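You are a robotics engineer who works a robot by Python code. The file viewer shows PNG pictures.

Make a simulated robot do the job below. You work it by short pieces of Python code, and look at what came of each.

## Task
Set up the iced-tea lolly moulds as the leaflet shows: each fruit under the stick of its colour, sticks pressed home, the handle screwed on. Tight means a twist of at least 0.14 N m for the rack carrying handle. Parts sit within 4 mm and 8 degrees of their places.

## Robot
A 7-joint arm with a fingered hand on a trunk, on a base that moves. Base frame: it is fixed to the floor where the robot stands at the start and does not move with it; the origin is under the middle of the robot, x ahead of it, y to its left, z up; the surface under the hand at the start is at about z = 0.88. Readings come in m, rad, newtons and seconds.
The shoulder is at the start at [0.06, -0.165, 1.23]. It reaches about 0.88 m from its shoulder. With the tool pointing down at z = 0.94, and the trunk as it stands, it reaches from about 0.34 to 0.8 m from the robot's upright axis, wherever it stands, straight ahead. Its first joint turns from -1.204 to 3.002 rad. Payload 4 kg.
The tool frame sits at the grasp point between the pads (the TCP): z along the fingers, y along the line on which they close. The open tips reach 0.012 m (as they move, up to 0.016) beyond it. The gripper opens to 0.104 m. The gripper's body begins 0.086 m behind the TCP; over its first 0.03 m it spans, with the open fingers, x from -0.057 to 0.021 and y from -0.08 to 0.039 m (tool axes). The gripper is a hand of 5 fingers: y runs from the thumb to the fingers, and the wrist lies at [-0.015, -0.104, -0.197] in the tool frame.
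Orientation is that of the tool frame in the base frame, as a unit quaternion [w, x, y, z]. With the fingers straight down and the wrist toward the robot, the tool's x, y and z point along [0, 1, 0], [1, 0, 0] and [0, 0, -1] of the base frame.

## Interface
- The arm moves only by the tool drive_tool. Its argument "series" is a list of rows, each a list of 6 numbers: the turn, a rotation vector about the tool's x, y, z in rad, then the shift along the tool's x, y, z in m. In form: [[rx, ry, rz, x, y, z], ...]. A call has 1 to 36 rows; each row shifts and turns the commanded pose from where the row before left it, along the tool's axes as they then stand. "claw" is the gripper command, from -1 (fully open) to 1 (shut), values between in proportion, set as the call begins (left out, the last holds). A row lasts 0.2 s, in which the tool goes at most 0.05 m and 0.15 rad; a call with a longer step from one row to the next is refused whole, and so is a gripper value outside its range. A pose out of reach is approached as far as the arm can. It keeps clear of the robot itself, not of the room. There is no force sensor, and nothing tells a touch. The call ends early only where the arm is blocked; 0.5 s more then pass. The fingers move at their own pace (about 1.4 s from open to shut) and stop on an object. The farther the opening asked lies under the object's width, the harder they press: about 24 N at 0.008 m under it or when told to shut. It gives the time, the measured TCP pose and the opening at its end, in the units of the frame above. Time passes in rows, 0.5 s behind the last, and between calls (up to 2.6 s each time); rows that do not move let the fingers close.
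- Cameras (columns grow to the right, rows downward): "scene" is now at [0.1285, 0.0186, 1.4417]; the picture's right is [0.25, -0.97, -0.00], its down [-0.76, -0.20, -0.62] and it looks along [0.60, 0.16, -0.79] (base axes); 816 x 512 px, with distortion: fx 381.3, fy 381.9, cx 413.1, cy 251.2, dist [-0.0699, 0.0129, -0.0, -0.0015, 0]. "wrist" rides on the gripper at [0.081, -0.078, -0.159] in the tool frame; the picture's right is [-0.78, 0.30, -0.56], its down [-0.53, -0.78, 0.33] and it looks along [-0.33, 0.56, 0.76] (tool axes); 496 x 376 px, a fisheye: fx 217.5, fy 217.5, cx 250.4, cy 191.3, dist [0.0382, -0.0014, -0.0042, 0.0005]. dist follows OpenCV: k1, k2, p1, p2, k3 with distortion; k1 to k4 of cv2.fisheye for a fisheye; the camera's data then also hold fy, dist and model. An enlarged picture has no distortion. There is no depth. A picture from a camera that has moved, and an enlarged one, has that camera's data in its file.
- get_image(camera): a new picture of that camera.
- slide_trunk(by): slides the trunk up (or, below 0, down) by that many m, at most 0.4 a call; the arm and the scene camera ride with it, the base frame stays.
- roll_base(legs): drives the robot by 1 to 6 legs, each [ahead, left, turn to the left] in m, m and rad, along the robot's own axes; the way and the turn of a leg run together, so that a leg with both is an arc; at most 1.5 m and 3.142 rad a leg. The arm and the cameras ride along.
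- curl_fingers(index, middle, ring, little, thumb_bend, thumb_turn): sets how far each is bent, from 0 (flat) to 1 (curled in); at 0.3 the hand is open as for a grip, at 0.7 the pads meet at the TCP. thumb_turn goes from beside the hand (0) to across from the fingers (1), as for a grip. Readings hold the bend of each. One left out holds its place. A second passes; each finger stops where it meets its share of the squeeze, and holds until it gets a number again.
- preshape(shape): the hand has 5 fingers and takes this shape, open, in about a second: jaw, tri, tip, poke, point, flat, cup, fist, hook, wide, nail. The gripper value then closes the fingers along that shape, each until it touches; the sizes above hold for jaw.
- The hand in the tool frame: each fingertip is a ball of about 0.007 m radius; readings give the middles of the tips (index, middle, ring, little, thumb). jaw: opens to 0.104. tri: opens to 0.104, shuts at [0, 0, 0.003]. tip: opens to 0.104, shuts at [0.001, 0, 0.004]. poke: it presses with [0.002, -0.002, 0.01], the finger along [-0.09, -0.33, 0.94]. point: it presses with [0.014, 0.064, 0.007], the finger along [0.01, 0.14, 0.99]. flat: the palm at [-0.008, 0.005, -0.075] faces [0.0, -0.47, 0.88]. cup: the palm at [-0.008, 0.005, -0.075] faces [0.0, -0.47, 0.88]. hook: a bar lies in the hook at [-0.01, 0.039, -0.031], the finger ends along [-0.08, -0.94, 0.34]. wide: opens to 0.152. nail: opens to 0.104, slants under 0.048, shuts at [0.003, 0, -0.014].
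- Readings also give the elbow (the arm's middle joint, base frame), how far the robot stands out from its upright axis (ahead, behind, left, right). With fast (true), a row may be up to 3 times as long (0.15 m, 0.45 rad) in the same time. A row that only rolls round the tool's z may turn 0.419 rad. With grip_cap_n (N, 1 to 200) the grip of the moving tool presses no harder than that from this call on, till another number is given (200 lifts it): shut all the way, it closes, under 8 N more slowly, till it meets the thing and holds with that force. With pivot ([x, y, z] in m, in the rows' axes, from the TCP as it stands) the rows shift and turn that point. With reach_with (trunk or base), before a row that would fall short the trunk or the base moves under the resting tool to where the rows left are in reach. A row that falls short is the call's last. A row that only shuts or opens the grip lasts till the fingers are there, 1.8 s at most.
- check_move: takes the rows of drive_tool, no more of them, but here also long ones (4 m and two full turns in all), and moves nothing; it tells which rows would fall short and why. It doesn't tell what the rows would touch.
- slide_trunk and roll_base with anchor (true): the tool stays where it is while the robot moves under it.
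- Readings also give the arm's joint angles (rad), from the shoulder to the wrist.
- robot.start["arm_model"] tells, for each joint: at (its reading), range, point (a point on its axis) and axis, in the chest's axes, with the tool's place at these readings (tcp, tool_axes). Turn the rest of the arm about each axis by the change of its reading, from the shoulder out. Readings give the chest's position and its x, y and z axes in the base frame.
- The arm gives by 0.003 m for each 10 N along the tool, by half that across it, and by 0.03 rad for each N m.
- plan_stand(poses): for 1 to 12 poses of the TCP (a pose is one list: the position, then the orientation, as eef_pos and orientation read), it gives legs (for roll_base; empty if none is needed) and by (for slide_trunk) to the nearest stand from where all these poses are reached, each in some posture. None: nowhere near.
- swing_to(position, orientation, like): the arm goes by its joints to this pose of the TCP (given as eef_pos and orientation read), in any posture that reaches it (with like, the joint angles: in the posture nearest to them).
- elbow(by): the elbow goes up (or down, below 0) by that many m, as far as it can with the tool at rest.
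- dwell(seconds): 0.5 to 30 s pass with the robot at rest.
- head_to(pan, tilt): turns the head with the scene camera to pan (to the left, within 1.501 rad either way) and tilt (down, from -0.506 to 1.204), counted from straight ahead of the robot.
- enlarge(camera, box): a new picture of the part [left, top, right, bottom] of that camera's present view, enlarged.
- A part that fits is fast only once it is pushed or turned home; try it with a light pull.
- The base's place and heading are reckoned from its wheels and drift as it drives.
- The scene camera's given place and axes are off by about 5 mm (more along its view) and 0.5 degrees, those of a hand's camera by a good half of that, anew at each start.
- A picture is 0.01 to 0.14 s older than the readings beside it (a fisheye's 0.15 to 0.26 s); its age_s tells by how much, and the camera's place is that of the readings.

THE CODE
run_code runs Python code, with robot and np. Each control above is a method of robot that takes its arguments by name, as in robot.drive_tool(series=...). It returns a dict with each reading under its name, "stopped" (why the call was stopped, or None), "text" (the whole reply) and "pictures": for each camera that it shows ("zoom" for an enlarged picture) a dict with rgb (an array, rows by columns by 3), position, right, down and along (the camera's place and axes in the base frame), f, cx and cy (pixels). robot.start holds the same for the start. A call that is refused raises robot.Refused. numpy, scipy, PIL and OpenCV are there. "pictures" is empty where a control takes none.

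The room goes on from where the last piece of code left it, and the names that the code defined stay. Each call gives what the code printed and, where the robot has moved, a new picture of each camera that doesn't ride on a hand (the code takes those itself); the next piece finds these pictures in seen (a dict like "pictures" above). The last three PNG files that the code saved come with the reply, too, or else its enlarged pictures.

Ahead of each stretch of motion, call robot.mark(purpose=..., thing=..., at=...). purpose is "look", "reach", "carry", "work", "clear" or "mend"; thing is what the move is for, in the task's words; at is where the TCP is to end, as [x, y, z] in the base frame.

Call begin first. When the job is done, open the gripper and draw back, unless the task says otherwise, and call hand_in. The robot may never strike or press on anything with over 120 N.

Request:
begin()

```text
The code runs in /workdir/runs/start0.
time_s: 0.0
eef_pos: [0.426, 0.1513, 1.1396]
orientation: [-0.001, 0.707, 0.707, -0.001]
width: 0.1037
shape: jaw
bend: [0.3, 0.3, 0.3, 0.3, 0.3, 0.97]
fingertips: [[0.006, 0.0577, 0.0031], [-0.0107, 0.0596, 0.0036], [-0.0281, 0.0581, -0.0004], [-0.0431, 0.0568, -0.0192], [-0.0005, -0.0593, 0.0023]]
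joint angles: [1.96, 0.098, -1.569, 1.92, -1.82, 1.637, -1.326]
elbow: [0.3766, -0.1796, 1.357]
trunk travel left (down, up): [-0.725, 0.185]
robot x, y, heading: [0.0024, -0.0025, 0.001]
stands out: [0.502, 0.24, 0.24, 0.24]
chest position: [0.004, 0.0001, 1.2299]
chest axes: [[1.0, 0.0, -0.0025], [0.0, 1.0, 0.0007], [0.0025, -0.0007, 1.0]]
head pan, tilt: [0.255, 0.906]
at 0 s; pictures: scene
```

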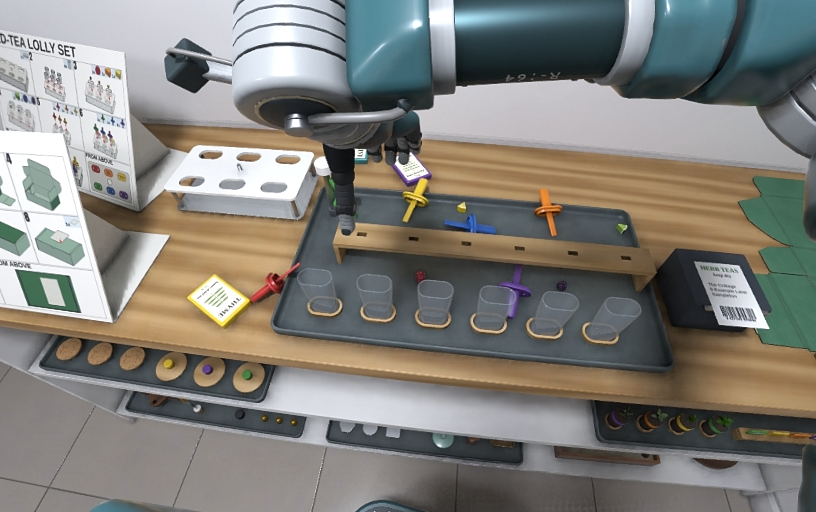

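```python
from PIL import Image
print(robot.start.keys())
print(robot.start['arm_model'])
def save(p,name):
    Image.fromarray(np.asarray(p['rgb']).astype('uint8')).save(name)
for k,v in robot.start['pictures']['scene'].items():
    if k!='rgb': print(k,v)
r=robot.enlarge(camera='scene',box=[0,20,170,220]); save(r['pictures']['zoom'],'a.png')
print(r['text'])
r=robot.enlarge(camera='scene',box=[150,120,350,250]); save(r['pictures']['zoom'],'b.png')
r=robot.get_image(camera='wrist'); save(r['pictures']['wrist'],'c.png')
print(r['text'])
```

```text
dict_keys(['stopped', 'text', 'time_s', 'eef_pos', 'orientation', 'width', 'shape', 'bend', 'fingertips', 'joint angles', 'elbow', 'trunk travel left (down, up)', 'robot x, y, heading', 'stands out', 'chest position', 'chest axes', 'head pan, tilt', 'pictures', 'arm_model'])
{'at': [1.95983, 0.09774, -1.56888, 1.92056, -1.82073, 1.63625, -1.32715], 'range': [[-1.15192, 2.96706], [-0.40143, 2.56563], [-2.56563, 2.56563], [0.03491, 2.51327], [-2.86234, 2.86234], [-2.00713, 2.00713], [-3.00197, 3.00197]], 'point': [[0.0569, -0.0942, 0.0001], [0.0569, -0.1642, 0.0002], [0.1507, -0.1741, 0.0389], [0.3715, -0.1774, 0.1301], [0.3657, -0.0732, 0.1278], [0.3154, 0.1375, 0.1073], [0.3487, 0.1375, 0.0635]], 'axis': [[0.0, -1.0, 0.0007], [0.3816, -0.0006, -0.9243], [0.9199, -0.0974, 0.3798], [-0.3817, -0.0013, 0.9243], [-0.2312, 0.9683, -0.0942], [-0.7727, -0.2415, -0.5871], [0.6051, -0.0006, -0.7962]], 'slides': [False, False, False, False, False, False, False], 'tcp': [0.4206, 0.1523, -0.0895], 'tool_axes': [[0.0, 1.0, -0.0007], [1.0, 0.0, 0.0041], [0.0041, -0.0007, -1.0]]}
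position [0.1285 0.0186 1.4417]
right [ 0.2529 -0.9675 -0.0013]
down [-0.7626 -0.1985 -0.6157]
along [ 0.5954  0.1567 -0.788 ]
f 381.3
cx 413.1
cy 251.2
fy 381.9
dist [-0.0699  0.0129 -0.     -0.0015  0.    ]
model radial
age_s 0.049
2.33 times; it has an f, cx and cy of its own
taken
at 0 s; pictures: a.png, b.png, c.png
```

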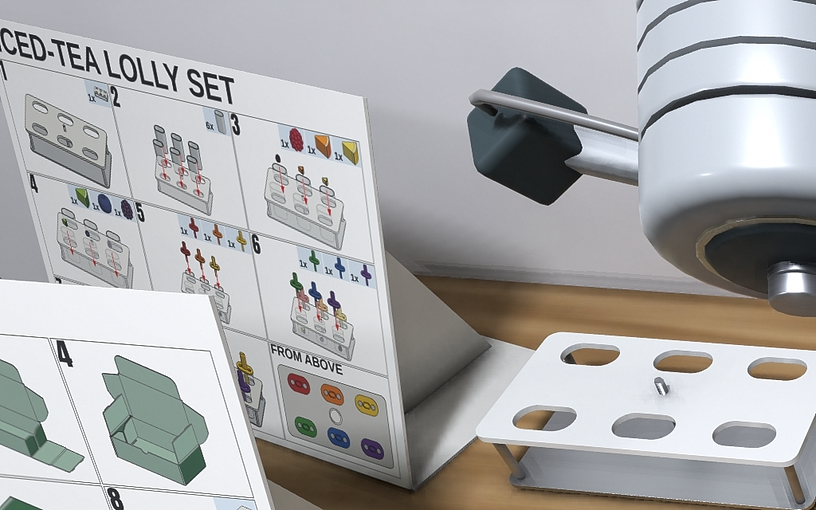

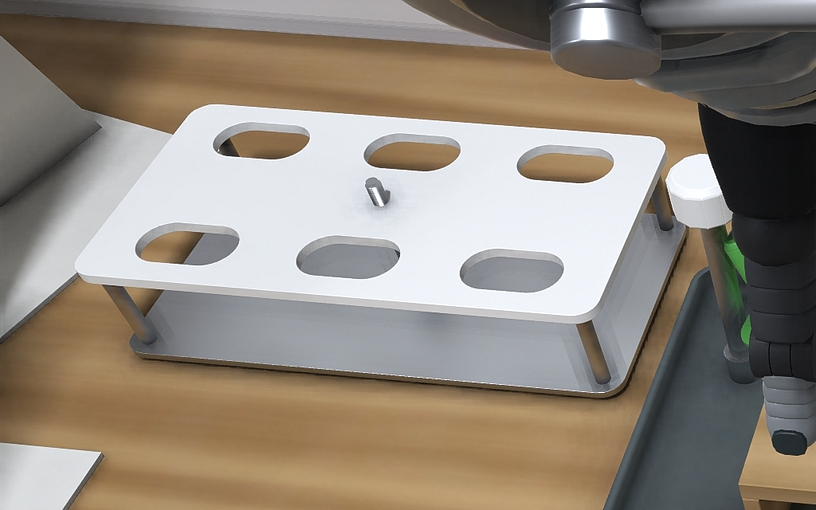

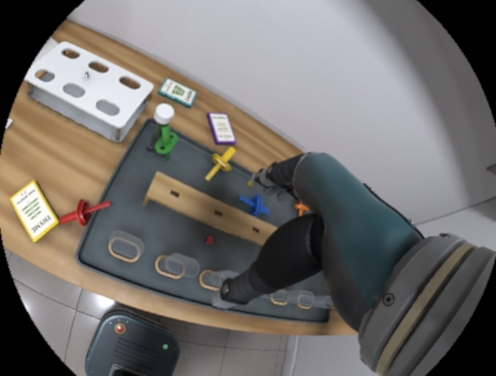

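```python
def zoom(box,name,cam='scene'):
    r=robot.enlarge(camera=cam,box=box); save(r['pictures']['zoom'],name); return r['pictures']['zoom']
z1=zoom([0,45,135,135],'a.png')
z2=zoom([20,120,155,210],'b.png')
z3=zoom([300,130,500,255],'c.png')
```

```text
at 0 s; pictures: a.png, b.png, c.png
```

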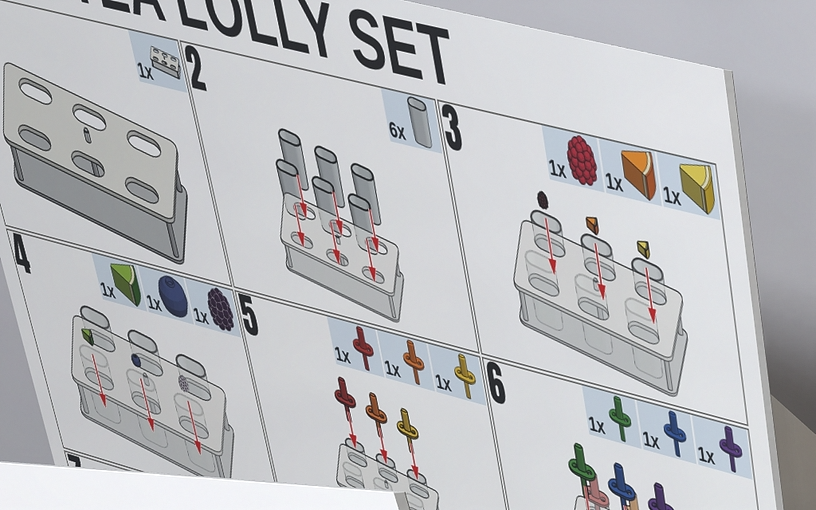

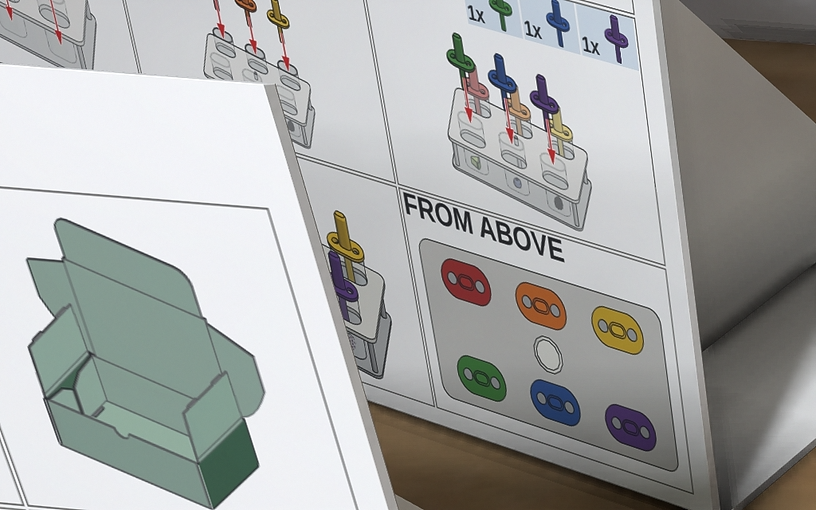

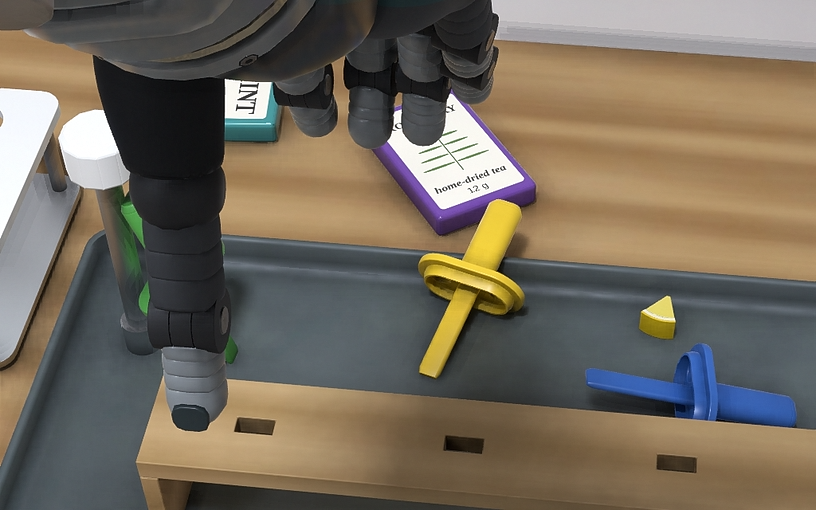

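```python
z4=zoom([230,230,450,365],'a.png')
z5=zoom([450,230,670,365],'b.png')
z6=zoom([460,160,660,285],'c.png')
```

```text
at 0 s; pictures: a.png, b.png, c.png
```

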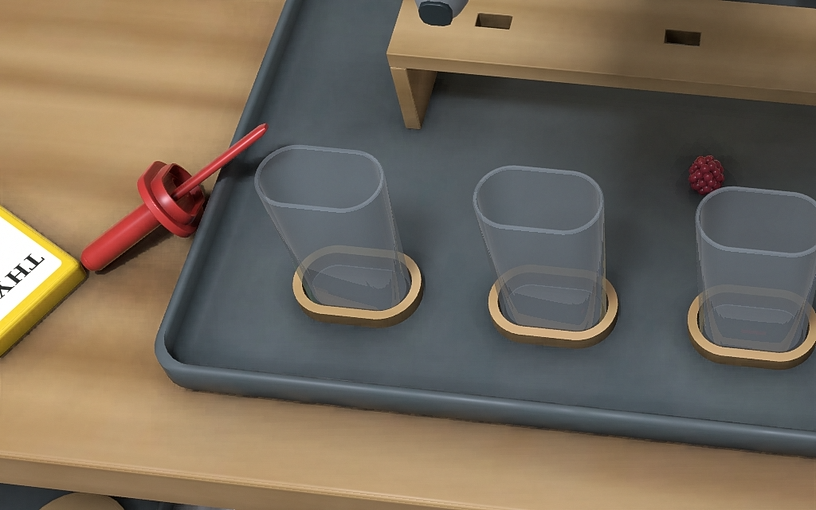

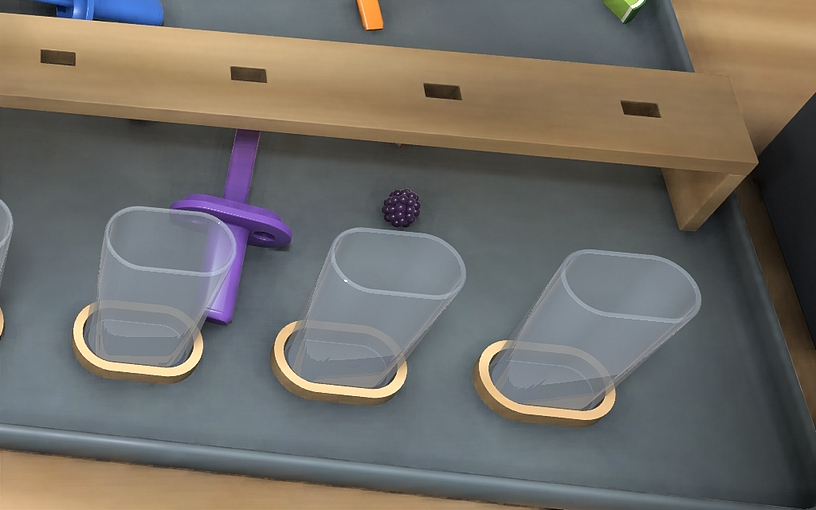

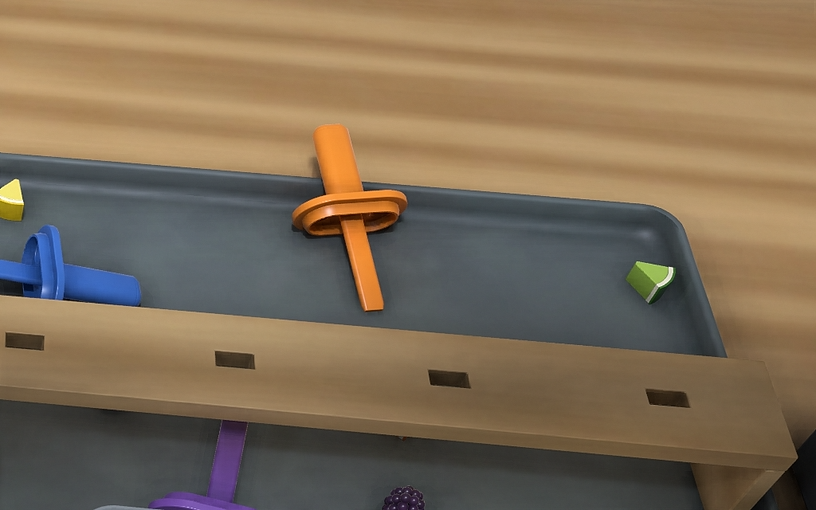

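```python
import cv2
from scipy.spatial.transform import Rotation as Rot
np.set_printoptions(precision=4,suppress=True,linewidth=160)
def ray(p,u,v):
    f=p['f']; fy=p.get('fy',f)
    K=np.array([[f,0,p['cx']],[0,fy,p['cy']],[0,0,1.]])
    m=p.get('model')
    pt=np.array([[[u,v]]],dtype=float)
    if m=='radial' and 'dist' in p:
        x,y=cv2.undistortPoints(pt,K,np.array(p['dist'],float))[0,0]
    elif m is not None and 'fish' in m:
        x,y=cv2.fisheye.undistortPoints(pt,K,np.array(p['dist'],float))[0,0]
    else:
        x,y=(u-p['cx'])/f,(v-p['cy'])/fy
    d=x*np.array(p['right'])+y*np.array(p['down'])+np.array(p['along'])
    return np.array(p['position'],float),d/np.linalg.norm(d)
def onz(p,u,v,z):
    o,d=ray(p,u,v); return o+d*(z-o[2])/d[2]
def proj(p,X):
    X=np.atleast_2d(X)-np.array(p['position'])
    c=np.stack([X@np.array(p['right']),X@np.array(p['down']),X@np.array(p['along'])],1)
    f=p['f']; fy=p.get('fy',f)
    K=np.array([[f,0,p['cx']],[0,fy,p['cy']],[0,0,1.]])
    m=p.get('model')
    if m=='radial' and 'dist' in p:
        return cv2.projectPoints(c,np.zeros(3),np.zeros(3),K,np.array(p['dist'],float))[0][:,0]
    if m is not None and 'fish' in m:
        return cv2.fisheye.projectPoints(c[None],np.zeros(3),np.zeros(3),K,np.array(p['dist'],float))[0][0]
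    return np.stack([c[:,0]/c[:,2]*f+p['cx'],c[:,1]/c[:,2]*fy+p['cy']],1)
def tri(obs):
    A=np.zeros((3,3));b=np.zeros(3);R=[]
    for p,u,v in obs:
        o,d=ray(p,u,v);M=np.eye(3)-np.outer(d,d);A+=M;b+=M@o;R.append((M,o))
    X=np.linalg.solve(A,b)
    return X,[float(np.linalg.norm(M@(X-o))) for M,o in R]
S0=robot.start['pictures']['scene']
W0=robot.get_image(camera='wrist')['pictures']['wrist']
print({k:v for k,v in W0.items() if k!='rgb'})
print({k:v for k,v in z3.items() if k!='rgb'})
w1=zoom([10,20,200,160],'a.png','wrist')
w2=zoom([130,120,330,270],'b.png','wrist')
w3=zoom([40,180,240,330],'c.png','wrist')
print({k:v for k,v in w1.items() if k!='rgb'})
for n,(u,v) in dict(trayFL=(274,330),trayFR=(672,372),trayBR=(630,208),m1=(323,307),m6=(600,333),rackFL=(180,210),rackFR=(301,219),rackBR=(319,176)).items():
    print(n,onz(S0,u,v,0.88))
```

```text
{'position': array([0.3484, 0.2324, 1.2978]), 'right': array([ 0.2967, -0.7766,  0.5557]), 'down': array([-0.7773, -0.5345, -0.332 ]), 'along': array([ 0.5547, -0.3335, -0.7623]), 'f': 217.5, 'cx': 250.4, 'cy': 191.3, 'fy': 217.5, 'dist': array([ 0.0382, -0.0014, -0.0042,  0.0005]), 'model': 'fisheye', 'age_s': 0.164}
{'position': array([0.1285, 0.0186, 1.4417]), 'right': array([ 0.2529, -0.9675, -0.0013]), 'down': array([-0.7626, -0.1985, -0.6157]), 'along': array([ 0.5954,  0.1567, -0.788 ]), 'f': 1537.6, 'cx': 461.2, 'cy': 494.3, 'age_s': 0.049}
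{'position': array([0.3484, 0.2324, 1.2978]), 'right': array([ 0.2967, -0.7766,  0.5557]), 'down': array([-0.7773, -0.5345, -0.332 ]), 'along': array([ 0.5547, -0.3335, -0.7623]), 'f': 248.3, 'cx': 532.4, 'cy': 532.4, 'age_s': 0.164}
trayFL [0.3389 0.308  0.88  ]
trayFR [ 0.4248 -0.3178  0.88  ]
trayBR [ 0.7796 -0.283   0.88  ]
m1 [0.3994 0.2471 0.88  ]
m6 [ 0.4663 -0.2075  0.88  ]
rackFL [0.5358 0.6311 0.88  ]
rackFR [0.5756 0.3695 0.88  ]
rackBR [0.7054 0.3866 0.88  ]
at 0 s; pictures: a.png, b.png, c.png
```

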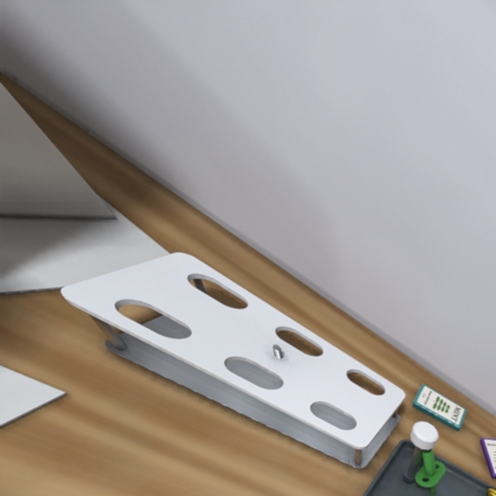

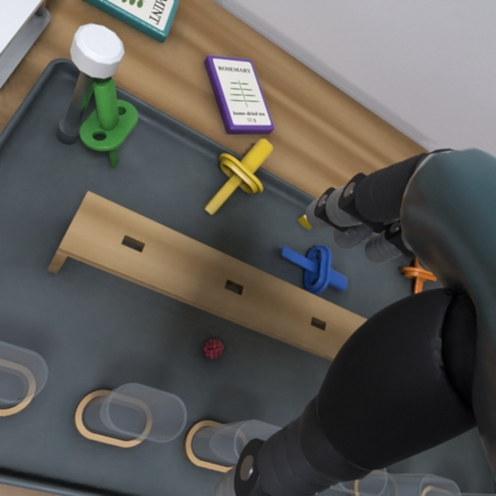

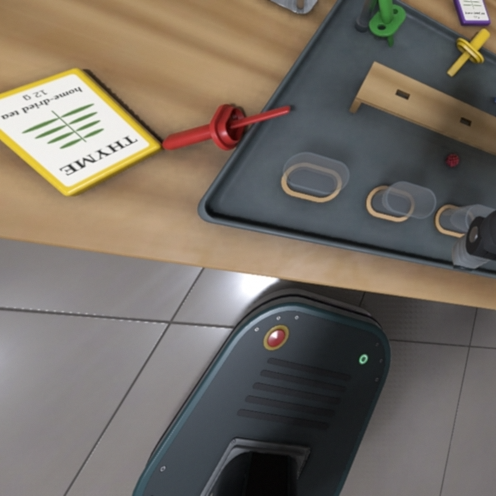

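```python
w4=zoom([135,95,200,165],'a.png','wrist')
z7=zoom([290,140,400,210],'b.png')
z8=zoom([440,220,580,305],'c.png')
```

```text
at 0 s; pictures: a.png, b.png, c.png
```

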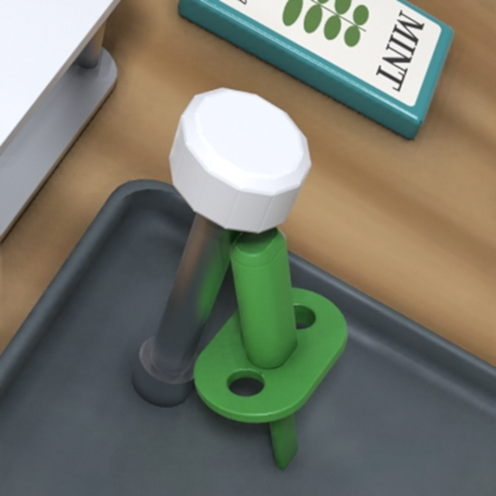

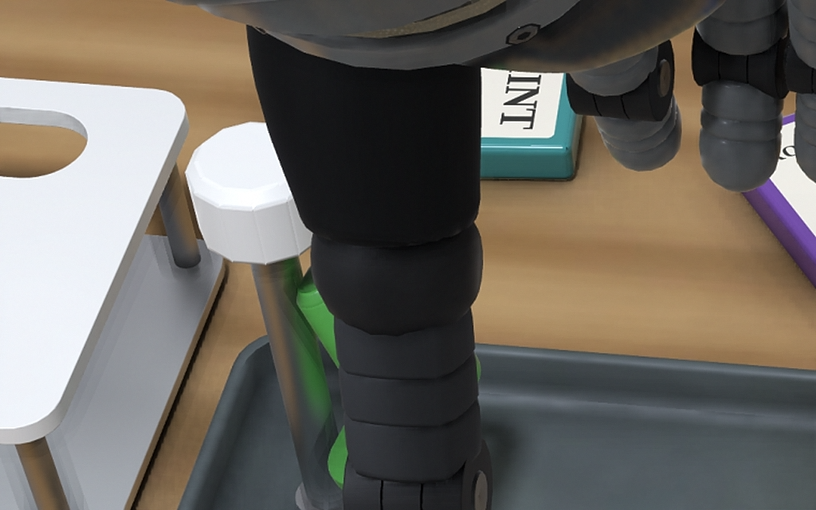

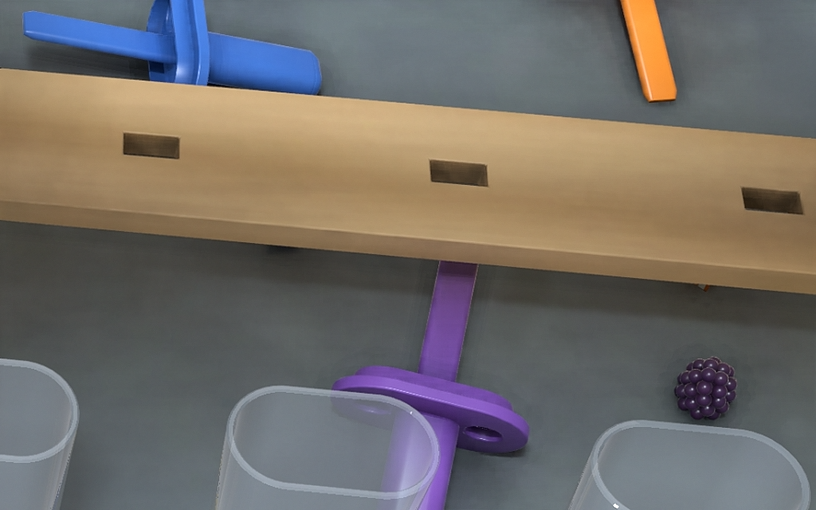

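```python
print('slot1',tri([(z3,254,427),(w2,133,243)]))
print('slot2',tri([(z3,464,444),(w2,234,288)]))
print('slot3',tri([(z3,677,464),(w2,318,323)]))
print('stand FL top',tri([(z4,388,54),(w2,59,249)]))
print('stand FL bottom',tri([(z4,408,128),(w2,50,271)]))
print('rasp',tri([(z4,706,174),(w2,213,349)]))
print('knob top',tri([(z7,255,162),(w4,241,141)]))
print('yellow tip',tri([(z3,429,375),(w2,209,211)]))
print('yellow end',tri([(z3,505,203),(w2,266,144)]))
print('blue tip',tri([(z3,587,377),(w2,284,251)]))
print('red tip',tri([(z4,266,126),(w3,290,109)]))
print('red end',tri([(z4,90,263),(w3,166,144)]))
print('m1 top',tri([(z4,320,179),(w3,316,170)]))
print('m1 ring',tri([(z4,358,281),(w3,311,183)]))
print('m2 top',tri([(z4,539,199),(w2,145,412)]))
print('m2 ring',tri([(z4,553,301),(w2,114,417)]))
zr=zoom([150,120,350,250],'a.png')
print('stud top',tri([(zr,372,183),(w1,276,349)]))
for n,a,b in [('BL',(262,141),(218,291)),('BM',(412,152),(299,341)),('BR',(565,164),(366,382)),('FL',(188,244),(153,318)),('FM',(348,257),(254,372)),('FR',(512,271),(333,415))]:
    print(n,tri([(zr,*a),(w1,*b)]))
print('blueberry?',onz(z8,285,244,0.882),'orange?',onz(z8,705,289,0.882))
```

```text
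slot1 (array([0.5077, 0.2096, 0.9531]), [0.002647819249534459, 0.0026478192495345563])
slot2 (array([0.5203, 0.1227, 0.9521]), [0.0034911293353398626, 0.0034911293353398695])
slot3 (array([0.5355, 0.0355, 0.9481]), [0.0031664901870851843, 0.0031664901870850147])
stand FL top (array([0.4747, 0.2479, 0.9572]), [0.002957482217729368, 0.0029574822177296516])
stand FL bottom (array([0.4757, 0.2472, 0.9007]), [0.0019408962655860487, 0.001940896265586126])
rasp (array([0.4835, 0.1018, 0.9022]), [0.0030315600247826082, 0.003031560024782607])
knob top (array([0.5879, 0.3004, 1.0234]), [0.004642224521841361, 0.004642224521841294])
yellow tip (array([0.6052, 0.1616, 0.8945]), [0.002759192272188359, 0.0027591922721883094])
yellow end (array([0.6974, 0.1476, 0.9245]), [0.004627397760209946, 0.004627397760209897])
blue tip (array([0.5949, 0.084 , 0.9251]), [0.0028239661551083925, 0.002823966155108248])
red tip (array([0.4365, 0.2931, 0.9391]), [0.0016109381667778542, 0.001610938166777938])
red end (array([0.3695, 0.3569, 0.9025]), [0.0015574121724000307, 0.0015574121724001523])
m1 top (array([0.3908, 0.2383, 0.9819]), [0.0024214768881986024, 0.002421476888198777])
m1 ring (array([0.3877, 0.2362, 0.9069]), [0.0030541515453234858, 0.0030541515453233674])
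m2 top (array([0.4021, 0.151 , 0.9824]), [0.0035638765423096756, 0.0035638765423097367])
m2 ring (array([0.4023, 0.1509, 0.9017]), [0.002712263487320088, 0.0027122634873202015])
stud top (array([0.5736, 0.4662, 1.0004]), [0.0018109680303447725, 0.0018109680303447031])
BL (array([0.6   , 0.5461, 0.9903]), [0.0007433995171462742, 0.0007433995171463343])
BM (array([0.6212, 0.4811, 0.9791]), [0.0024768964066340144, 0.002476896406634105])
BR (array([0.6494, 0.4152, 0.9616]), [0.003089742103268718, 0.003089742103268678])
FL (array([0.5355, 0.5502, 0.9771]), [0.0003679187626166043, 0.00036791876261663934])
FM (array([0.5506, 0.4767, 0.972 ]), [0.0013882291094670385, 0.0013882291094669107])
FR (array([0.5691, 0.4041, 0.9618]), [0.0027913590045891257, 0.002791359004589349])
blueberry? [ 0.5653 -0.0115  0.882 ] orange? [ 0.581  -0.1418  0.882 ]
at 0 s; pictures: a.png
```

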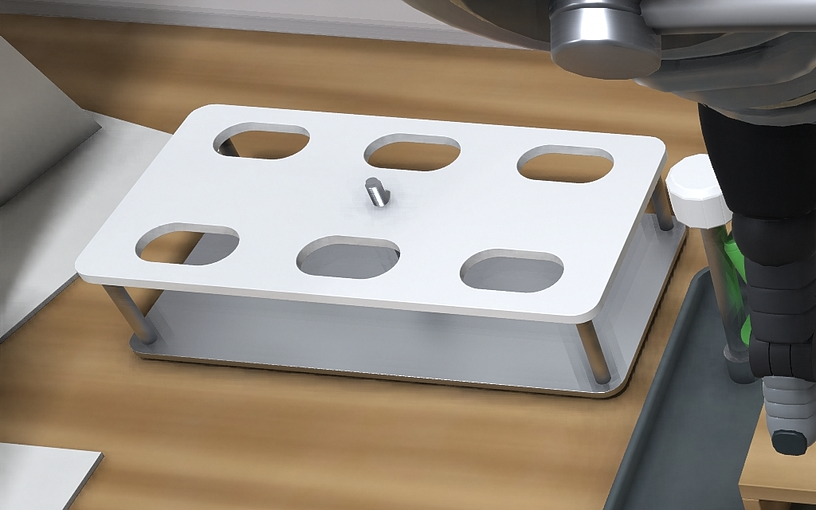

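```python
big=cv2.resize(np.asarray(S0['rgb']),None,fx=2,fy=2,interpolation=cv2.INTER_CUBIC); Image.fromarray(big).save('a.png')
AM=robot.start['arm_model']
q0=np.array(AM['at']); PT=np.array(AM['point']); AX=np.array(AM['axis']); AX/=np.linalg.norm(AX,axis=1)[:,None]
RNG=np.array(AM['range']); T0=np.eye(4); T0[:3,3]=AM['tcp']; 
U_,_,V_=np.linalg.svd(np.array(AM['tool_axes']).T); T0[:3,:3]=U_@V_
def fk(q,full=False):
    T=np.eye(4);P=[];A=[]
    for i in range(7):
        P.append(T[:3,:3]@PT[i]+T[:3,3]);A.append(T[:3,:3]@AX[i])
        R=Rot.from_rotvec(AX[i]*(q[i]-q0[i])).as_matrix()
        M=np.eye(4);M[:3,:3]=R;M[:3,3]=PT[i]-R@PT[i];T=T@M
    T=T@T0
    return (T,np.array(P),np.array(A)) if full else T
print(fk(q0))
for i in range(7): print(i,PT[i],AX[i])
for n,uv in dict(e1=(20,324),e2=(300,364),e3=(600,398),e4=(800,414),wall1=(170,126),wall2=(700,163),trayFL=(274,330),trayFR=(672,372),lime=(621,228),lemon=(462,207),blackb=(562,286),rasp=(421,277),L2foot=(116,320),L2back=(168,236),L1foot=(138,210),L1back=(190,153)).items():
    print(n,onz(S0,*uv,0.885))
```

```text
[[ 0.      1.      0.0041  0.4206]
 [ 1.      0.     -0.0007  0.1523]
 [-0.0007  0.0041 -1.     -0.0895]
 [ 0.      0.      0.      1.    ]]
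0 [ 0.0569 -0.0942  0.0001] [ 0.     -1.      0.0007]
1 [ 0.0569 -0.1642  0.0002] [ 0.3816 -0.0006 -0.9243]
2 [ 0.1507 -0.1741  0.0389] [ 0.9199 -0.0974  0.3798]
3 [ 0.3715 -0.1774  0.1301] [-0.3817 -0.0013  0.9243]
4 [ 0.3657 -0.0732  0.1278] [-0.2312  0.9683 -0.0942]
5 [0.3154 0.1375 0.1073] [-0.7727 -0.2415 -0.5871]
6 [0.3487 0.1375 0.0635] [ 0.6051 -0.0006 -0.7962]
e1 [0.2274 0.7389 0.885 ]
e2 [0.2957 0.2406 0.885 ]
e3 [ 0.3558 -0.2027  0.885 ]
e4 [ 0.3991 -0.5001  0.885 ]
wall1 [0.7899 0.8468 0.885 ]
wall2 [ 0.9796 -0.4664  0.885 ]
trayFL [0.337  0.3054 0.885 ]
trayFR [ 0.4222 -0.3148  0.885 ]
lime [ 0.7101 -0.2567  0.885 ]
lemon [0.6849 0.0616 0.885 ]
blackb [ 0.5402 -0.1424  0.885 ]
rasp [0.497  0.1013 0.885 ]
L2foot [0.2811 0.5759 0.885 ]
L2back [0.4644 0.6051 0.885 ]
L1foot [0.5098 0.7162 0.885 ]
L1back [0.7033 0.7222 0.885 ]
at 0 s; pictures: a.png
```

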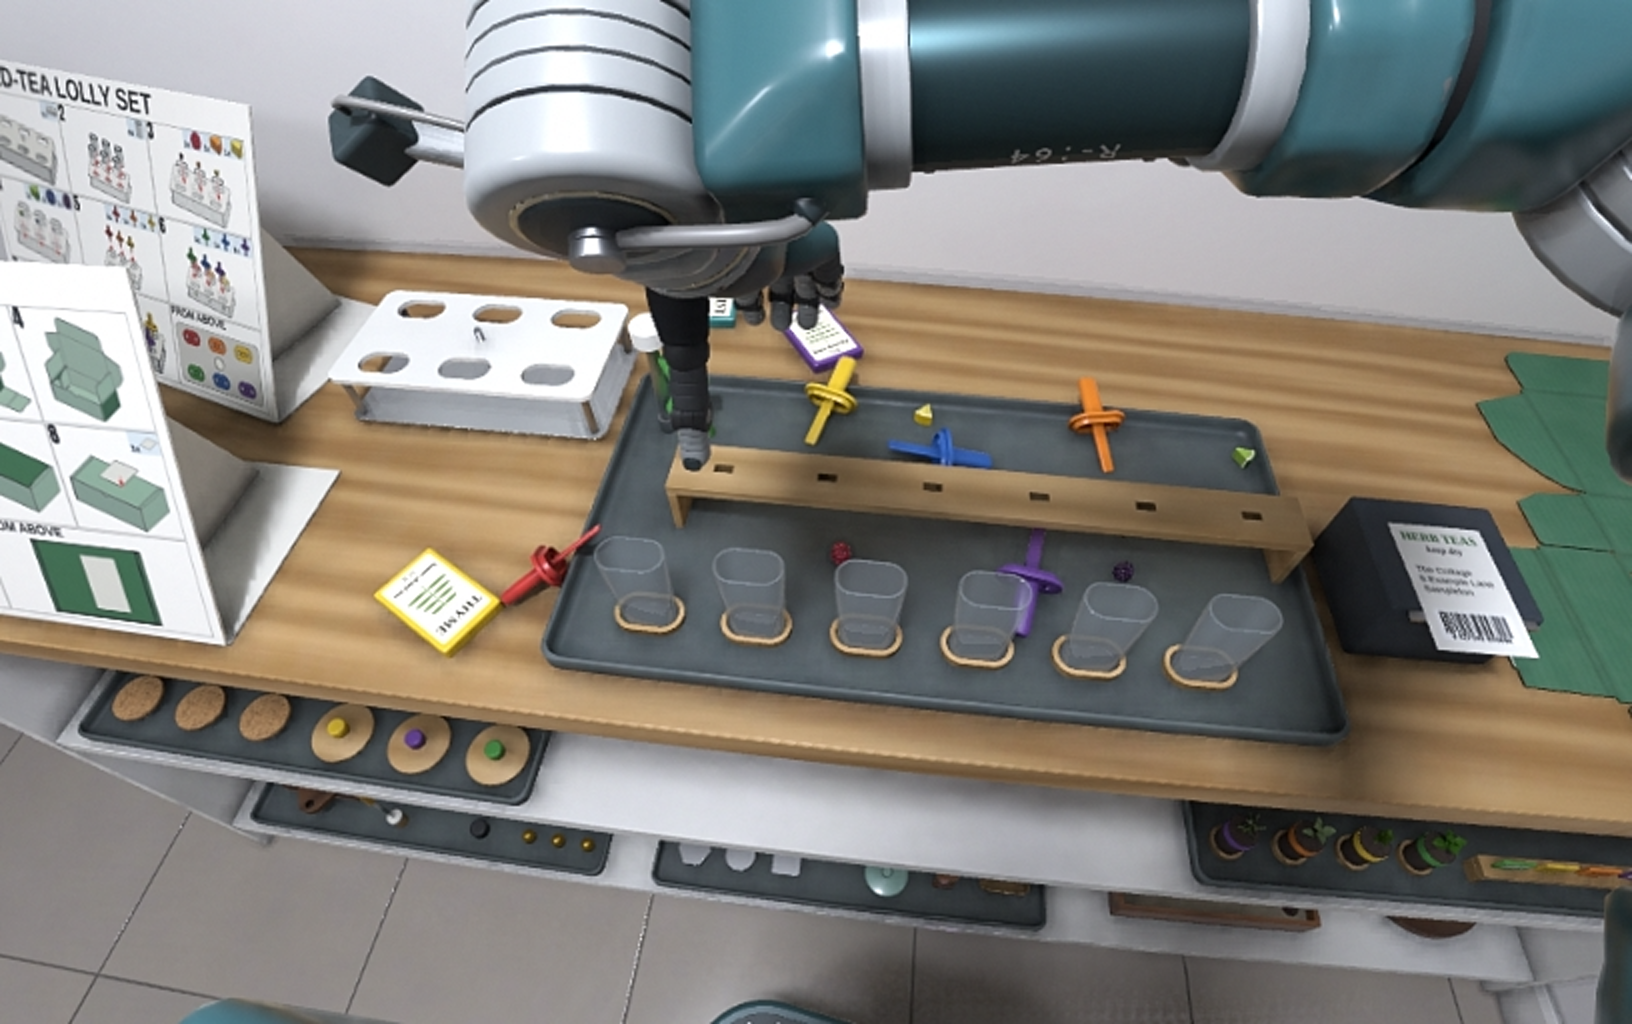

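```python
for z in (0.2,0.3):
    print(z,[onz(w3,u,v,z)[:2] for u,v in [(135,490),(190,395),(250,312),(300,292),(350,300),(385,325),(392,360),(375,420),(345,490)]])
    print([onz(S0,u,v,z)[:2] for u,v in [(357,510),(380,500),(400,502),(422,510)]])
TH=0.1377
def Rz(a): return Rot.from_rotvec([0,0,a]).as_matrix()
def Ry(a): return Rot.from_rotvec([0,a,0]).as_matrix()
def Rx(a): return Rot.from_rotvec([a,0,0]).as_matrix()
RD=np.array([[0,1,0],[1,0,0],[0,0,-1.]])
def ik(Tc,qi,it=80,qref=None):
    q=np.array(qi,float)
    lo=RNG[:,0]+0.03;hi=RNG[:,1]-0.03
    for k in range(it):
        T,P,A=fk(q,True)
        e=np.r_[Tc[:3,3]-T[:3,3],0.3*Rot.from_matrix(Tc[:3,:3]@T[:3,:3].T).as_rotvec()]
        if np.linalg.norm(e)<2e-4: break
        J=np.vstack([np.cross(A,T[:3,3]-P).T,0.3*A.T])
        dq=J.T@np.linalg.solve(J@J.T+1e-4*np.eye(6),e)
        fr=~(((q<=lo)&(dq<0))|((q>=hi)&(dq>0)))
        if not fr.all():
            J=J*fr; dq=J.T@np.linalg.solve(J@J.T+1e-4*np.eye(6),e)
        s=np.abs(dq).max(); 
        if s>0.3: dq*=0.3/s
        q=np.clip(q+dq,lo,hi)
    return q,np.linalg.norm(e)
def toChest(p,R,base,hz=1.23):
    Rb=Rz(base[2]);T=np.eye(4);T[:3,:3]=Rb.T@R;T[:3,3]=Rb.T@(np.array(p)-[base[0],base[1],hz]);return T
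# table-frame test
pts={'m1':(0.428,0.183,0.96),'m6':(0.427,-0.266,0.96),'BL':(0.715,0.486,0.96),'BLup':(0.715,0.486,1.06),'FR':(0.63,0.326,0.96),'lime':(0.668,-0.352,0.89),'lemon':(0.69,-0.03,0.89)}
for base in [(0.05,0.27,0),(0.04,0.2,0.3),(0.04,0.15,0.5),(0.04,0.15,0.7)]:
    print(base)
    for n,p in pts.items():
        q,e=ik(toChest(p,RD,base),q0); print('  ',n,q,round(e,4))
```

```text
0.2 [array([-0.145 ,  0.1904]), array([-0.0102,  0.2027]), array([0.1434, 0.1931]), array([0.2073, 0.1148]), array([ 0.2225, -0.0153]), array([ 0.1923, -0.1412]), array([ 0.1235, -0.2029]), array([ 0.0019, -0.2221]), array([-0.1211, -0.2163])]
[array([0.1522, 0.1857]), array([0.1919, 0.1316]), array([0.2014, 0.0763]), array([0.198 , 0.0123])]
0.3 [array([-0.1001,  0.1942]), array([0.0224, 0.2054]), array([0.1621, 0.1967]), array([0.2201, 0.1255]), array([0.234 , 0.0073]), array([ 0.2066, -0.1072]), array([ 0.144 , -0.1632]), array([ 0.0335, -0.1807]), array([-0.0784, -0.1754])]
[array([0.1503, 0.1722]), array([0.1868, 0.1225]), array([0.1955, 0.0717]), array([0.1924, 0.0128])]
(0.05, 0.27, 0)
   m1 [ 1.856   0.7619 -2.2025  2.4833 -2.4333  1.309  -1.2147] 0.0132
   m6 [ 0.6437  1.9131 -1.1697  1.883  -1.6286  0.3765 -2.972 ] 0.0344
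   BL [ 1.5328 -0.2598 -1.8114  0.775  -2.0437  1.0983 -1.9086] 0.0001
   BLup [ 1.6893 -0.2398 -1.7128  0.8082 -1.9504  1.2236 -1.9888] 0.0001
   FR [ 1.6394  0.32   -1.8761  1.674  -2.2093  1.2019 -1.5766] 0.0
   lime [ 1.6698  1.192  -2.2509  1.0557 -1.5462  0.3536 -2.972 ] 0.0915
   lemon [ 1.5737  0.9514 -2.0204  1.4448 -2.018   0.6019 -2.316 ] 0.0
(0.04, 0.2, 0.3)
   m1 [ 2.0093  0.6964 -2.3829  2.4833 -2.3258  1.346  -0.9075] 0.0254
   m6 [ 0.7074  2.2502 -1.5432  2.0317 -1.4996  0.1142 -2.972 ] 0.0136
   BL [ 1.5406 -0.0584 -1.8229  0.7687 -2.0432  1.1438 -1.8252] 0.0
   BLup [ 1.6883 -0.0377 -1.7447  0.8036 -1.9648  1.2721 -1.9081] 0.0001
   FR [ 1.6568  0.5084 -1.9048  1.7102 -2.2081  1.2811 -1.4553] 0.0
   lime [ 1.1082  1.5733 -1.6039  1.2249 -1.6216  0.4253 -2.972 ] 0.0571
   lemon [ 1.6232  1.2713 -2.0744  1.6526 -2.2266  0.6939 -2.0512] 0.0
(0.04, 0.15, 0.5)
   m1 [ 2.0522  0.6783 -2.44    2.4833 -2.2398  1.3933 -0.7428] 0.0294
   m6 [ 0.9509  2.4851 -1.7988  2.1316 -1.5707  0.1631 -2.972 ] 0.0029
   BL [ 1.5473  0.0828 -1.8362  0.7743 -2.0381  1.1739 -1.7677] 0.0
   BLup [ 1.6922  0.1031 -1.7693  0.8079 -1.9698  1.3043 -1.8539] 0.0
   FR [ 1.6714  0.6355 -1.9275  1.7328 -2.2018  1.3321 -1.3789] 0.0001
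   lime [ 1.1832  1.7928 -1.8065  1.3276 -1.5113  0.3408 -2.972 ] 0.0405
   lemon [ 1.6733  1.4846 -2.1221  1.7767 -2.3311  0.7735 -1.9263] 0.0001
(0.04, 0.15, 0.7)
   m1 [ 2.0929  0.927  -2.5356  2.4833 -2.2345  1.4395 -0.8088] 0.057
   m6 [ 0.6303  2.5353 -2.0318  2.0609 -1.8923 -0.303  -2.5069] 0.0
   BL [ 1.59    0.4136 -1.8737  1.044  -2.069   1.2183 -1.6316] 0.0002
   BLup [ 1.7301  0.4334 -1.8053  1.0695 -1.9991  1.3561 -1.7353] 0.0001
   FR [ 1.7055  0.9177 -1.9713  1.8664 -2.2349  1.3664 -1.3371] 0.0
   lime [ 1.2655  1.981  -2.0585  1.3273 -1.4231  0.2293 -2.972 ] 0.062
   lemon [ 1.7279  1.8099 -2.1342  1.8303 -2.3425  0.7909 -2.0246] 0.0001
at 0 s; pictures: none, as the robot has not moved
```

```python
SH=np.array([0.0569,-0.1642,0.0002]); WR=PT[5].copy()
WT=T0[:3,:3].T@(WR-T0[:3,3]); print(WT)
def rv(a,t):
    a=np.asarray(a);K=np.array([[0,-a[2],a[1]],[a[2],0,-a[0]],[-a[1],a[0],0]]);return np.eye(3)+np.sin(t)*K+(1-np.cos(t))*K@K
def sp1(k,p,q):
    pp=p-k*(k@p);qq=q-k*(k@q);return np.arctan2(k@np.cross(pp,qq),pp@qq)
def dec3(R,a,b,c):
    # R=rv(a,t1)rv(b,t2)rv(c,t3)
    v=R@c; d=a@v
    A=a@(c-b*(b@c));B=a@np.cross(b,c);C=d-(a@b)*(b@c)
    r=np.hypot(A,B)
    if abs(C)>r: return []
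    out=[]
    for s in (1,-1):
        t2=np.arctan2(B,A)+s*np.arccos(C/r)
        t1=sp1(a,rv(b,t2)@c,v)
        M=(rv(a,t1)@rv(b,t2)).T@R
        t3=sp1(c,b,M@b); out.append((t1,t2,t3))
    return out
q4s=np.linspace(RNG[3,0],RNG[3,1],400)
w4s=np.array([PT[3]+rv(AX[3],t-q0[3])@(WR-PT[3])-SH for t in q4s]); d4s=np.linalg.norm(w4s,axis=1)
i0=np.argmax(d4s); print('max reach',d4s.max(),q4s[i0],'min',d4s[-1])
def wrapq(q):
    mid=RNG.mean(1);return (q-mid+np.pi)%(2*np.pi)-np.pi+mid
def ikall(T,n=48):
    W=T[:3,3]+T[:3,:3]@WT; d=np.linalg.norm(W-SH)
    if d>d4s.max() or d<d4s[-1]: return []
    t4=np.interp(-d,-d4s[i0:],q4s[i0:]); R4=rv(AX[3],t4-q0[3])
    w=PT[3]+R4@(WR-PT[3])-SH; w/=np.linalg.norm(w); k=(W-SH)/d
    c=np.cross(w,k); Rr=rv(c/(np.linalg.norm(c)+1e-12),np.arctan2(np.linalg.norm(c),w@k))
    out=[]
    for ps in np.linspace(-np.pi,np.pi,n,endpoint=False):
        Rs=rv(k,ps)@Rr
        for s in dec3(Rs,AX[0],AX[1],AX[2]):
            qq=wrapq(q0+np.r_[s,t4-q0[3],0,0,0])
            if (qq[:3]<RNG[:3,0]).any() or (qq[:3]>RNG[:3,1]).any(): continue
            Rw=(Rs@R4).T@T[:3,:3]@T0[:3,:3].T
            for t in dec3(Rw,AX[4],AX[5],AX[6]):
                q=wrapq(q0+np.r_[s,t4-q0[3],t]); m=np.minimum(q-RNG[:,0],RNG[:,1]-q)
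                if m.min()>0: out.append((q,m.min(),SH+Rs@(PT[3]-SH)))
    return out
def best(T,fam=True):
    o=[x for x in ikall(T) if (not fam or (x[0][2]<0.5 and x[0][5]>0 and x[0][4]<0.5))]
    return max(o,key=lambda x:x[1]) if o else None
print(best(T0))
for base,hz in [((0.03,0.27,0),1.3),((0.03,0.25,0.3),1.3),((0.03,0.25,-0.3),1.3),((0.05,0.25,0.0),1.35)]:
    print(base,hz)
    for n,p in pts.items():
        for fam in (True,False):
            b=best(toChest(p,RD,base,hz),fam)
            print('  ',n,fam,None if b is None else (b[0].round(2),round(b[1],2),b[2].round(2)))
```

```text
[-0.0149 -0.1044 -0.1972]
max reach 0.6612887986365176 0.12186999999999999 min 0.242720877583398
(array([ 2.168 ,  0.0796, -1.7465,  1.9206, -1.6804,  1.4196, -1.2878]), np.float64(0.4809983888861327), array([ 0.34  , -0.1715,  0.1895]))
(0.03, 0.27, 0) 1.3
   m1 True (array([ 1.76,  0.67, -2.38,  2.38, -2.68,  1.24, -1.06]), np.float64(0.13), array([ 0.33, -0.36,  0.04]))
   m1 False (array([ 1.76,  0.67, -2.38,  2.38, -2.68,  1.24, -1.06]), np.float64(0.13), array([ 0.33, -0.36,  0.04]))
   m6 True (array([-0.2 ,  1.92, -0.7 ,  1.66,  0.07,  0.14,  1.77]), np.float64(0.64), array([ 0.09, -0.49,  0.1 ]))
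   m6 False (array([ 1.25,  1.75, -1.75,  1.66,  1.74, -0.43, -0.22]), np.float64(0.81), array([ 0.02, -0.5 ,  0.01]))
   BL True (array([ 1.3 , -0.39, -1.55,  0.41, -2.34,  0.99, -2.11]), np.float64(0.01), array([ 0.35, -0.02, -0.08]))
   BL False (array([ 1.3 , -0.39, -1.55,  0.41, -2.34,  0.99, -2.11]), np.float64(0.01), array([ 0.35, -0.02, -0.08]))
   BLup True (array([ 1.51, -0.3 , -1.62,  0.63, -2.14,  1.15, -2.06]), np.float64(0.1), array([ 0.37, -0.04, -0.02]))
   BLup False (array([ 1.51, -0.3 , -1.62,  0.63, -2.14,  1.15, -2.06]), np.float64(0.1), array([ 0.37, -0.04, -0.02]))
   FR True (array([ 1.51,  0.27, -1.92,  1.53, -2.32,  1.1 , -1.58]), np.float64(0.55), array([ 0.39, -0.24, -0.03]))
   FR False (array([ 1.24,  0.32, -1.55,  1.53,  0.63, -1.29,  1.34]), np.float64(0.72), array([ 0.37, -0.25, -0.11]))
   lime True None
   lime False None
   lemon True (array([ 1.36,  0.84, -1.91,  1.23, -2.04,  0.51, -2.37]), np.float64(0.64), array([ 0.29, -0.41, -0.06]))
   lemon False (array([ 1.03,  0.85, -1.33,  1.23,  0.95, -0.71,  0.57]), np.float64(1.19), array([ 0.26, -0.41, -0.12]))
(0.03, 0.25, 0.3) 1.3
   m1 True (array([-1.11,  2.53,  0.29,  2.5 , -2.78,  1.21, -0.57]), np.float64(0.01), array([ 0.32, -0.35,  0.11]))
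   m1 False (array([-1.11,  2.53,  0.29,  2.5 , -2.78,  1.21, -0.57]), np.float64(0.01), array([ 0.32, -0.35,  0.11]))
   m6 True (array([ 0.84,  2.07, -1.76,  1.74, -0.23,  0.15,  1.95]), np.float64(0.49), array([-0.05, -0.47,  0.1 ]))
   m6 False (array([-0.52,  0.56,  1.18,  1.74,  1.06, -1.38, -0.5 ]), np.float64(0.63), array([-0.07, -0.36, -0.25]))
   BL True (array([ 1.35,  0.08, -1.65,  0.87, -2.31,  1.13, -1.82]), np.float64(0.48), array([ 0.39, -0.17, -0.07]))
   BL False (array([ 1.3 ,  0.08, -1.52,  0.87,  0.73, -1.17,  1.28]), np.float64(0.48), array([ 0.39, -0.17, -0.09]))
   BLup True (array([ 1.51,  0.13, -1.61,  0.99, -2.21,  1.27, -1.87]), np.float64(0.53), array([ 0.4 , -0.19, -0.02]))
   BLup False (array([ 1.51,  0.13, -1.61,  0.99, -2.21,  1.27, -1.87]), np.float64(0.53), array([ 0.4 , -0.19, -0.02]))
   FR True (array([ 1.54,  0.61, -1.97,  1.71, -2.36,  1.16, -1.43]), np.float64(0.5), array([ 0.35, -0.34, -0.02]))
   FR False (array([ 1.43,  0.64, -1.81,  1.71,  0.73, -1.23,  1.63]), np.float64(0.75), array([ 0.34, -0.35, -0.04]))
   lime True None
   lime False None
   lemon True (array([ 1.09,  1.26, -1.61,  1.44, -2.23,  0.56, -2.23]), np.float64(0.63), array([ 0.17, -0.48, -0.06]))
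   lemon False (array([ 0.83,  1.25, -1.25,  1.44,  0.89, -0.63,  0.82]), np.float64(1.08), array([ 0.15, -0.48, -0.08]))
(0.03, 0.25, -0.3) 1.3
   m1 True (array([ 1.74,  0.27, -2.25,  2.2 , -2.55,  1.15, -1.11]), np.float64(0.31), array([ 0.39, -0.24,  0.04]))
   m1 False (array([ 1.74,  0.27, -2.25,  2.2 ,  0.59, -1.15,  2.03]), np.float64(0.31), array([ 0.39, -0.24,  0.04]))
   m6 True (array([ 0.32,  0.43,  0.39,  1.64, -2.47,  1.56,  2.57]), np.float64(0.39), array([ 0.17, -0.31, -0.29]))
   m6 False (array([ 0.98,  1.35, -1.3 ,  1.64,  1.42, -0.63, -0.  ]), np.float64(0.87), array([ 0.14, -0.49, -0.05]))
   BL True None
   BL False None
   BLup True None
   BLup False None
   FR True (array([ 1.25, -0.12, -1.6 ,  1.23, -2.48,  1.2 , -1.92]), np.float64(0.28), array([ 0.37, -0.1 , -0.11]))
   FR False (array([ 1.25, -0.12, -1.6 ,  1.23, -2.48,  1.2 , -1.92]), np.float64(0.28), array([ 0.37, -0.1 , -0.11]))
   lime True None
   lime False None
   lemon True (array([ 1.41,  0.35, -2.04,  0.98, -1.81,  0.47, -2.51]), np.float64(0.49), array([ 0.38, -0.26, -0.06]))
   lemon False (array([ 1.23,  0.39, -1.62,  0.98,  1.09, -0.65,  0.51]), np.float64(0.8), array([ 0.36, -0.28, -0.11]))
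(0.05, 0.25, 0.0) 1.35
   m1 True (array([ 1.62,  0.52, -2.44,  2.32, -2.8 ,  1.3 , -0.89]), np.float64(0.07), array([ 0.36, -0.32,  0.  ]))
   m1 False (array([ 1.53,  0.61, -2.33,  2.32,  0.33, -1.34,  2.13]), np.float64(0.2), array([ 0.34, -0.35, -0.02]))
   m6 True (array([-0.05,  1.78, -0.85,  1.69, -0.46,  0.04,  2.17]), np.float64(0.79), array([ 0.07, -0.5 ,  0.06]))
   m6 False (array([ 0.4 ,  1.73, -1.2 ,  1.69,  1.83, -0.13, -0.2 ]), np.float64(0.82), array([ 0.05, -0.5 ,  0.04]))
   BL True None
   BL False None
   BLup True (array([ 1.38, -0.35, -1.56,  0.62, -2.31,  1.14, -2.01]), np.float64(0.06), array([ 0.36, -0.03, -0.06]))
   BLup False (array([ 1.38, -0.35, -1.56,  0.62, -2.31,  1.14, -2.01]), np.float64(0.06), array([ 0.36, -0.03, -0.06]))
   FR True (array([ 1.5 ,  0.17, -2.08,  1.49, -2.35,  1.02, -1.4 ]), np.float64(0.48), array([ 0.39, -0.2 , -0.03]))
   FR False (array([ 1.17,  0.26, -1.61,  1.49,  0.54, -1.25,  1.43]), np.float64(0.66), array([ 0.36, -0.23, -0.13]))
   lime True None
   lime False None
   lemon True (array([ 1.28,  0.8 , -1.95,  1.23, -2.25,  0.45, -2.13]), np.float64(0.61), array([ 0.29, -0.4 , -0.08]))
   lemon False (array([ 0.86,  0.8 , -1.2 ,  1.23,  0.79, -0.69,  0.63]), np.float64(1.2), array([ 0.25, -0.4 , -0.16]))
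at 0 s; pictures: none, as the robot has not moved
```

```python
import itertools,time
def famA(q): return q[2]<0.0 and q[5]>0 and q[4]<0 and q[6]<0.8 and q[0]>0.2
def marg(p,R,base,hz,fam=famA,n=24):
    T=toChest(p,R,base,hz); W=T[:3,3]+T[:3,:3]@WT; d=np.linalg.norm(W-SH)
    if d>0.645: return -1
    o=[x[1] for x in ikall(T,n) if fam(x[0])]
    return max(o) if o else -1
t=time.time()
M=[(0.428,0.183-0.09*i,0.96) for i in range(6)]
H={'BL':(0.715,0.486),'BM':(0.715,0.406),'BR':(0.715,0.326),'FL':(0.63,0.486),'FM':(0.63,0.406),'FR':(0.63,0.326)}
res=[]
for a,b,ps,hz in itertools.product((-0.03,0.01,0.05),(0.1,0.15,0.2,0.25),(0,0.25,0.5),(1.23,1.3)):
    base=(a,b,ps);row=[]
    for m,h in [(0,'BL'),(1,'FL'),(5,'FR'),(4,'BR')]:
        bb=(-2,0)
        for tau in (-0.5,-0.25,0,0.25,0.5):
            R=Rx(tau)@RD
            v=marg((*H[h],0.96),R,base,hz)
            if v>bb[0]: v=min(v,marg(M[m],R,base,hz))
            if v>bb[0]: bb=(round(v,2),tau)
        row.append(bb)
    res.append((min(r[0] for r in row),base,hz,row))
res.sort(key=lambda r:-r[0])
for r in res[:15]: print(r)
print(time.time()-t)
```

```text
(np.float64(0.22), (0.01, 0.25, 0), 1.3, [(np.float64(0.22), 0.5), (np.float64(0.28), 0.5), (np.float64(0.35), -0.25), (np.float64(0.48), 0)])
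(np.float64(0.12), (-0.03, 0.25, 0.25), 1.23, [(np.float64(0.12), 0.5), (np.float64(0.2), 0.5), (np.float64(0.46), -0.25), (np.float64(0.42), -0.25)])
(np.float64(0.11), (0.01, 0.25, 0), 1.23, [(np.float64(0.11), 0.5), (np.float64(0.17), 0.5), (np.float64(0.36), -0.5), (np.float64(0.4), 0)])
(np.float64(0.1), (-0.03, 0.2, 0.25), 1.23, [(np.float64(0.12), 0.5), (np.float64(0.1), 0.25), (np.float64(0.5), -0.25), (np.float64(0.42), 0)])
(np.float64(0.09), (-0.03, 0.25, 0.5), 1.3, [(np.float64(0.09), 0), (np.float64(0.21), 0.5), (np.float64(0.35), -0.25), (np.float64(0.38), 0)])
(np.float64(0.08), (0.01, 0.25, 0.25), 1.3, [(np.float64(0.08), 0), (np.float64(0.11), -0.5), (np.float64(0.41), -0.25), (np.float64(0.42), 0)])
(np.float64(0.04), (-0.03, 0.25, 0.25), 1.3, [(np.float64(0.04), 0.5), (np.float64(0.18), -0.25), (np.float64(0.54), -0.25), (np.float64(0.62), 0)])
(np.float64(0.04), (-0.03, 0.25, 0.5), 1.23, [(np.float64(0.04), 0.5), (np.float64(0.15), 0.5), (np.float64(0.25), -0.5), (np.float64(0.27), -0.25)])
(np.float64(0.04), (0.05, 0.25, 0.25), 1.3, [(np.float64(0.04), -0.25), (np.float64(0.06), 0.5), (np.float64(0.35), -0.25), (np.float64(0.45), 0)])
(np.float64(0.03), (-0.03, 0.15, 0.5), 1.23, [(np.float64(0.03), 0.5), (np.float64(0.03), 0.5), (np.float64(0.27), -0.25), (np.float64(0.28), 0)])
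(np.float64(0.03), (-0.03, 0.2, 0.5), 1.3, [(np.float64(0.03), 0.25), (np.float64(0.09), -0.25), (np.float64(0.33), -0.25), (np.float64(0.38), 0)])
(np.float64(0.03), (0.01, 0.2, 0.25), 1.3, [(np.float64(0.03), 0.25), (np.float64(0.1), -0.25), (np.float64(0.39), -0.25), (np.float64(0.4), 0)])
(np.float64(0.03), (0.05, 0.25, 0), 1.3, [(np.float64(0.03), 0.25), (np.float64(0.12), 0.5), (np.float64(0.41), -0.25), (np.float64(0.47), 0)])
(np.float64(0.03), (0.05, 0.25, 0.5), 1.3, [(np.float64(0.03), -0.5), (np.float64(0.09), 0.5), (np.float64(0.12), -0.25), (np.float64(0.18), 0)])
(np.float64(0.02), (-0.03, 0.2, 0.5), 1.23, [(np.float64(0.02), 0.5), (np.float64(0.08), 0.5), (np.float64(0.26), -0.25), (np.float64(0.29), -0.25)])
46.79433631896973
at 0 s; pictures: none, as the robot has not moved
```

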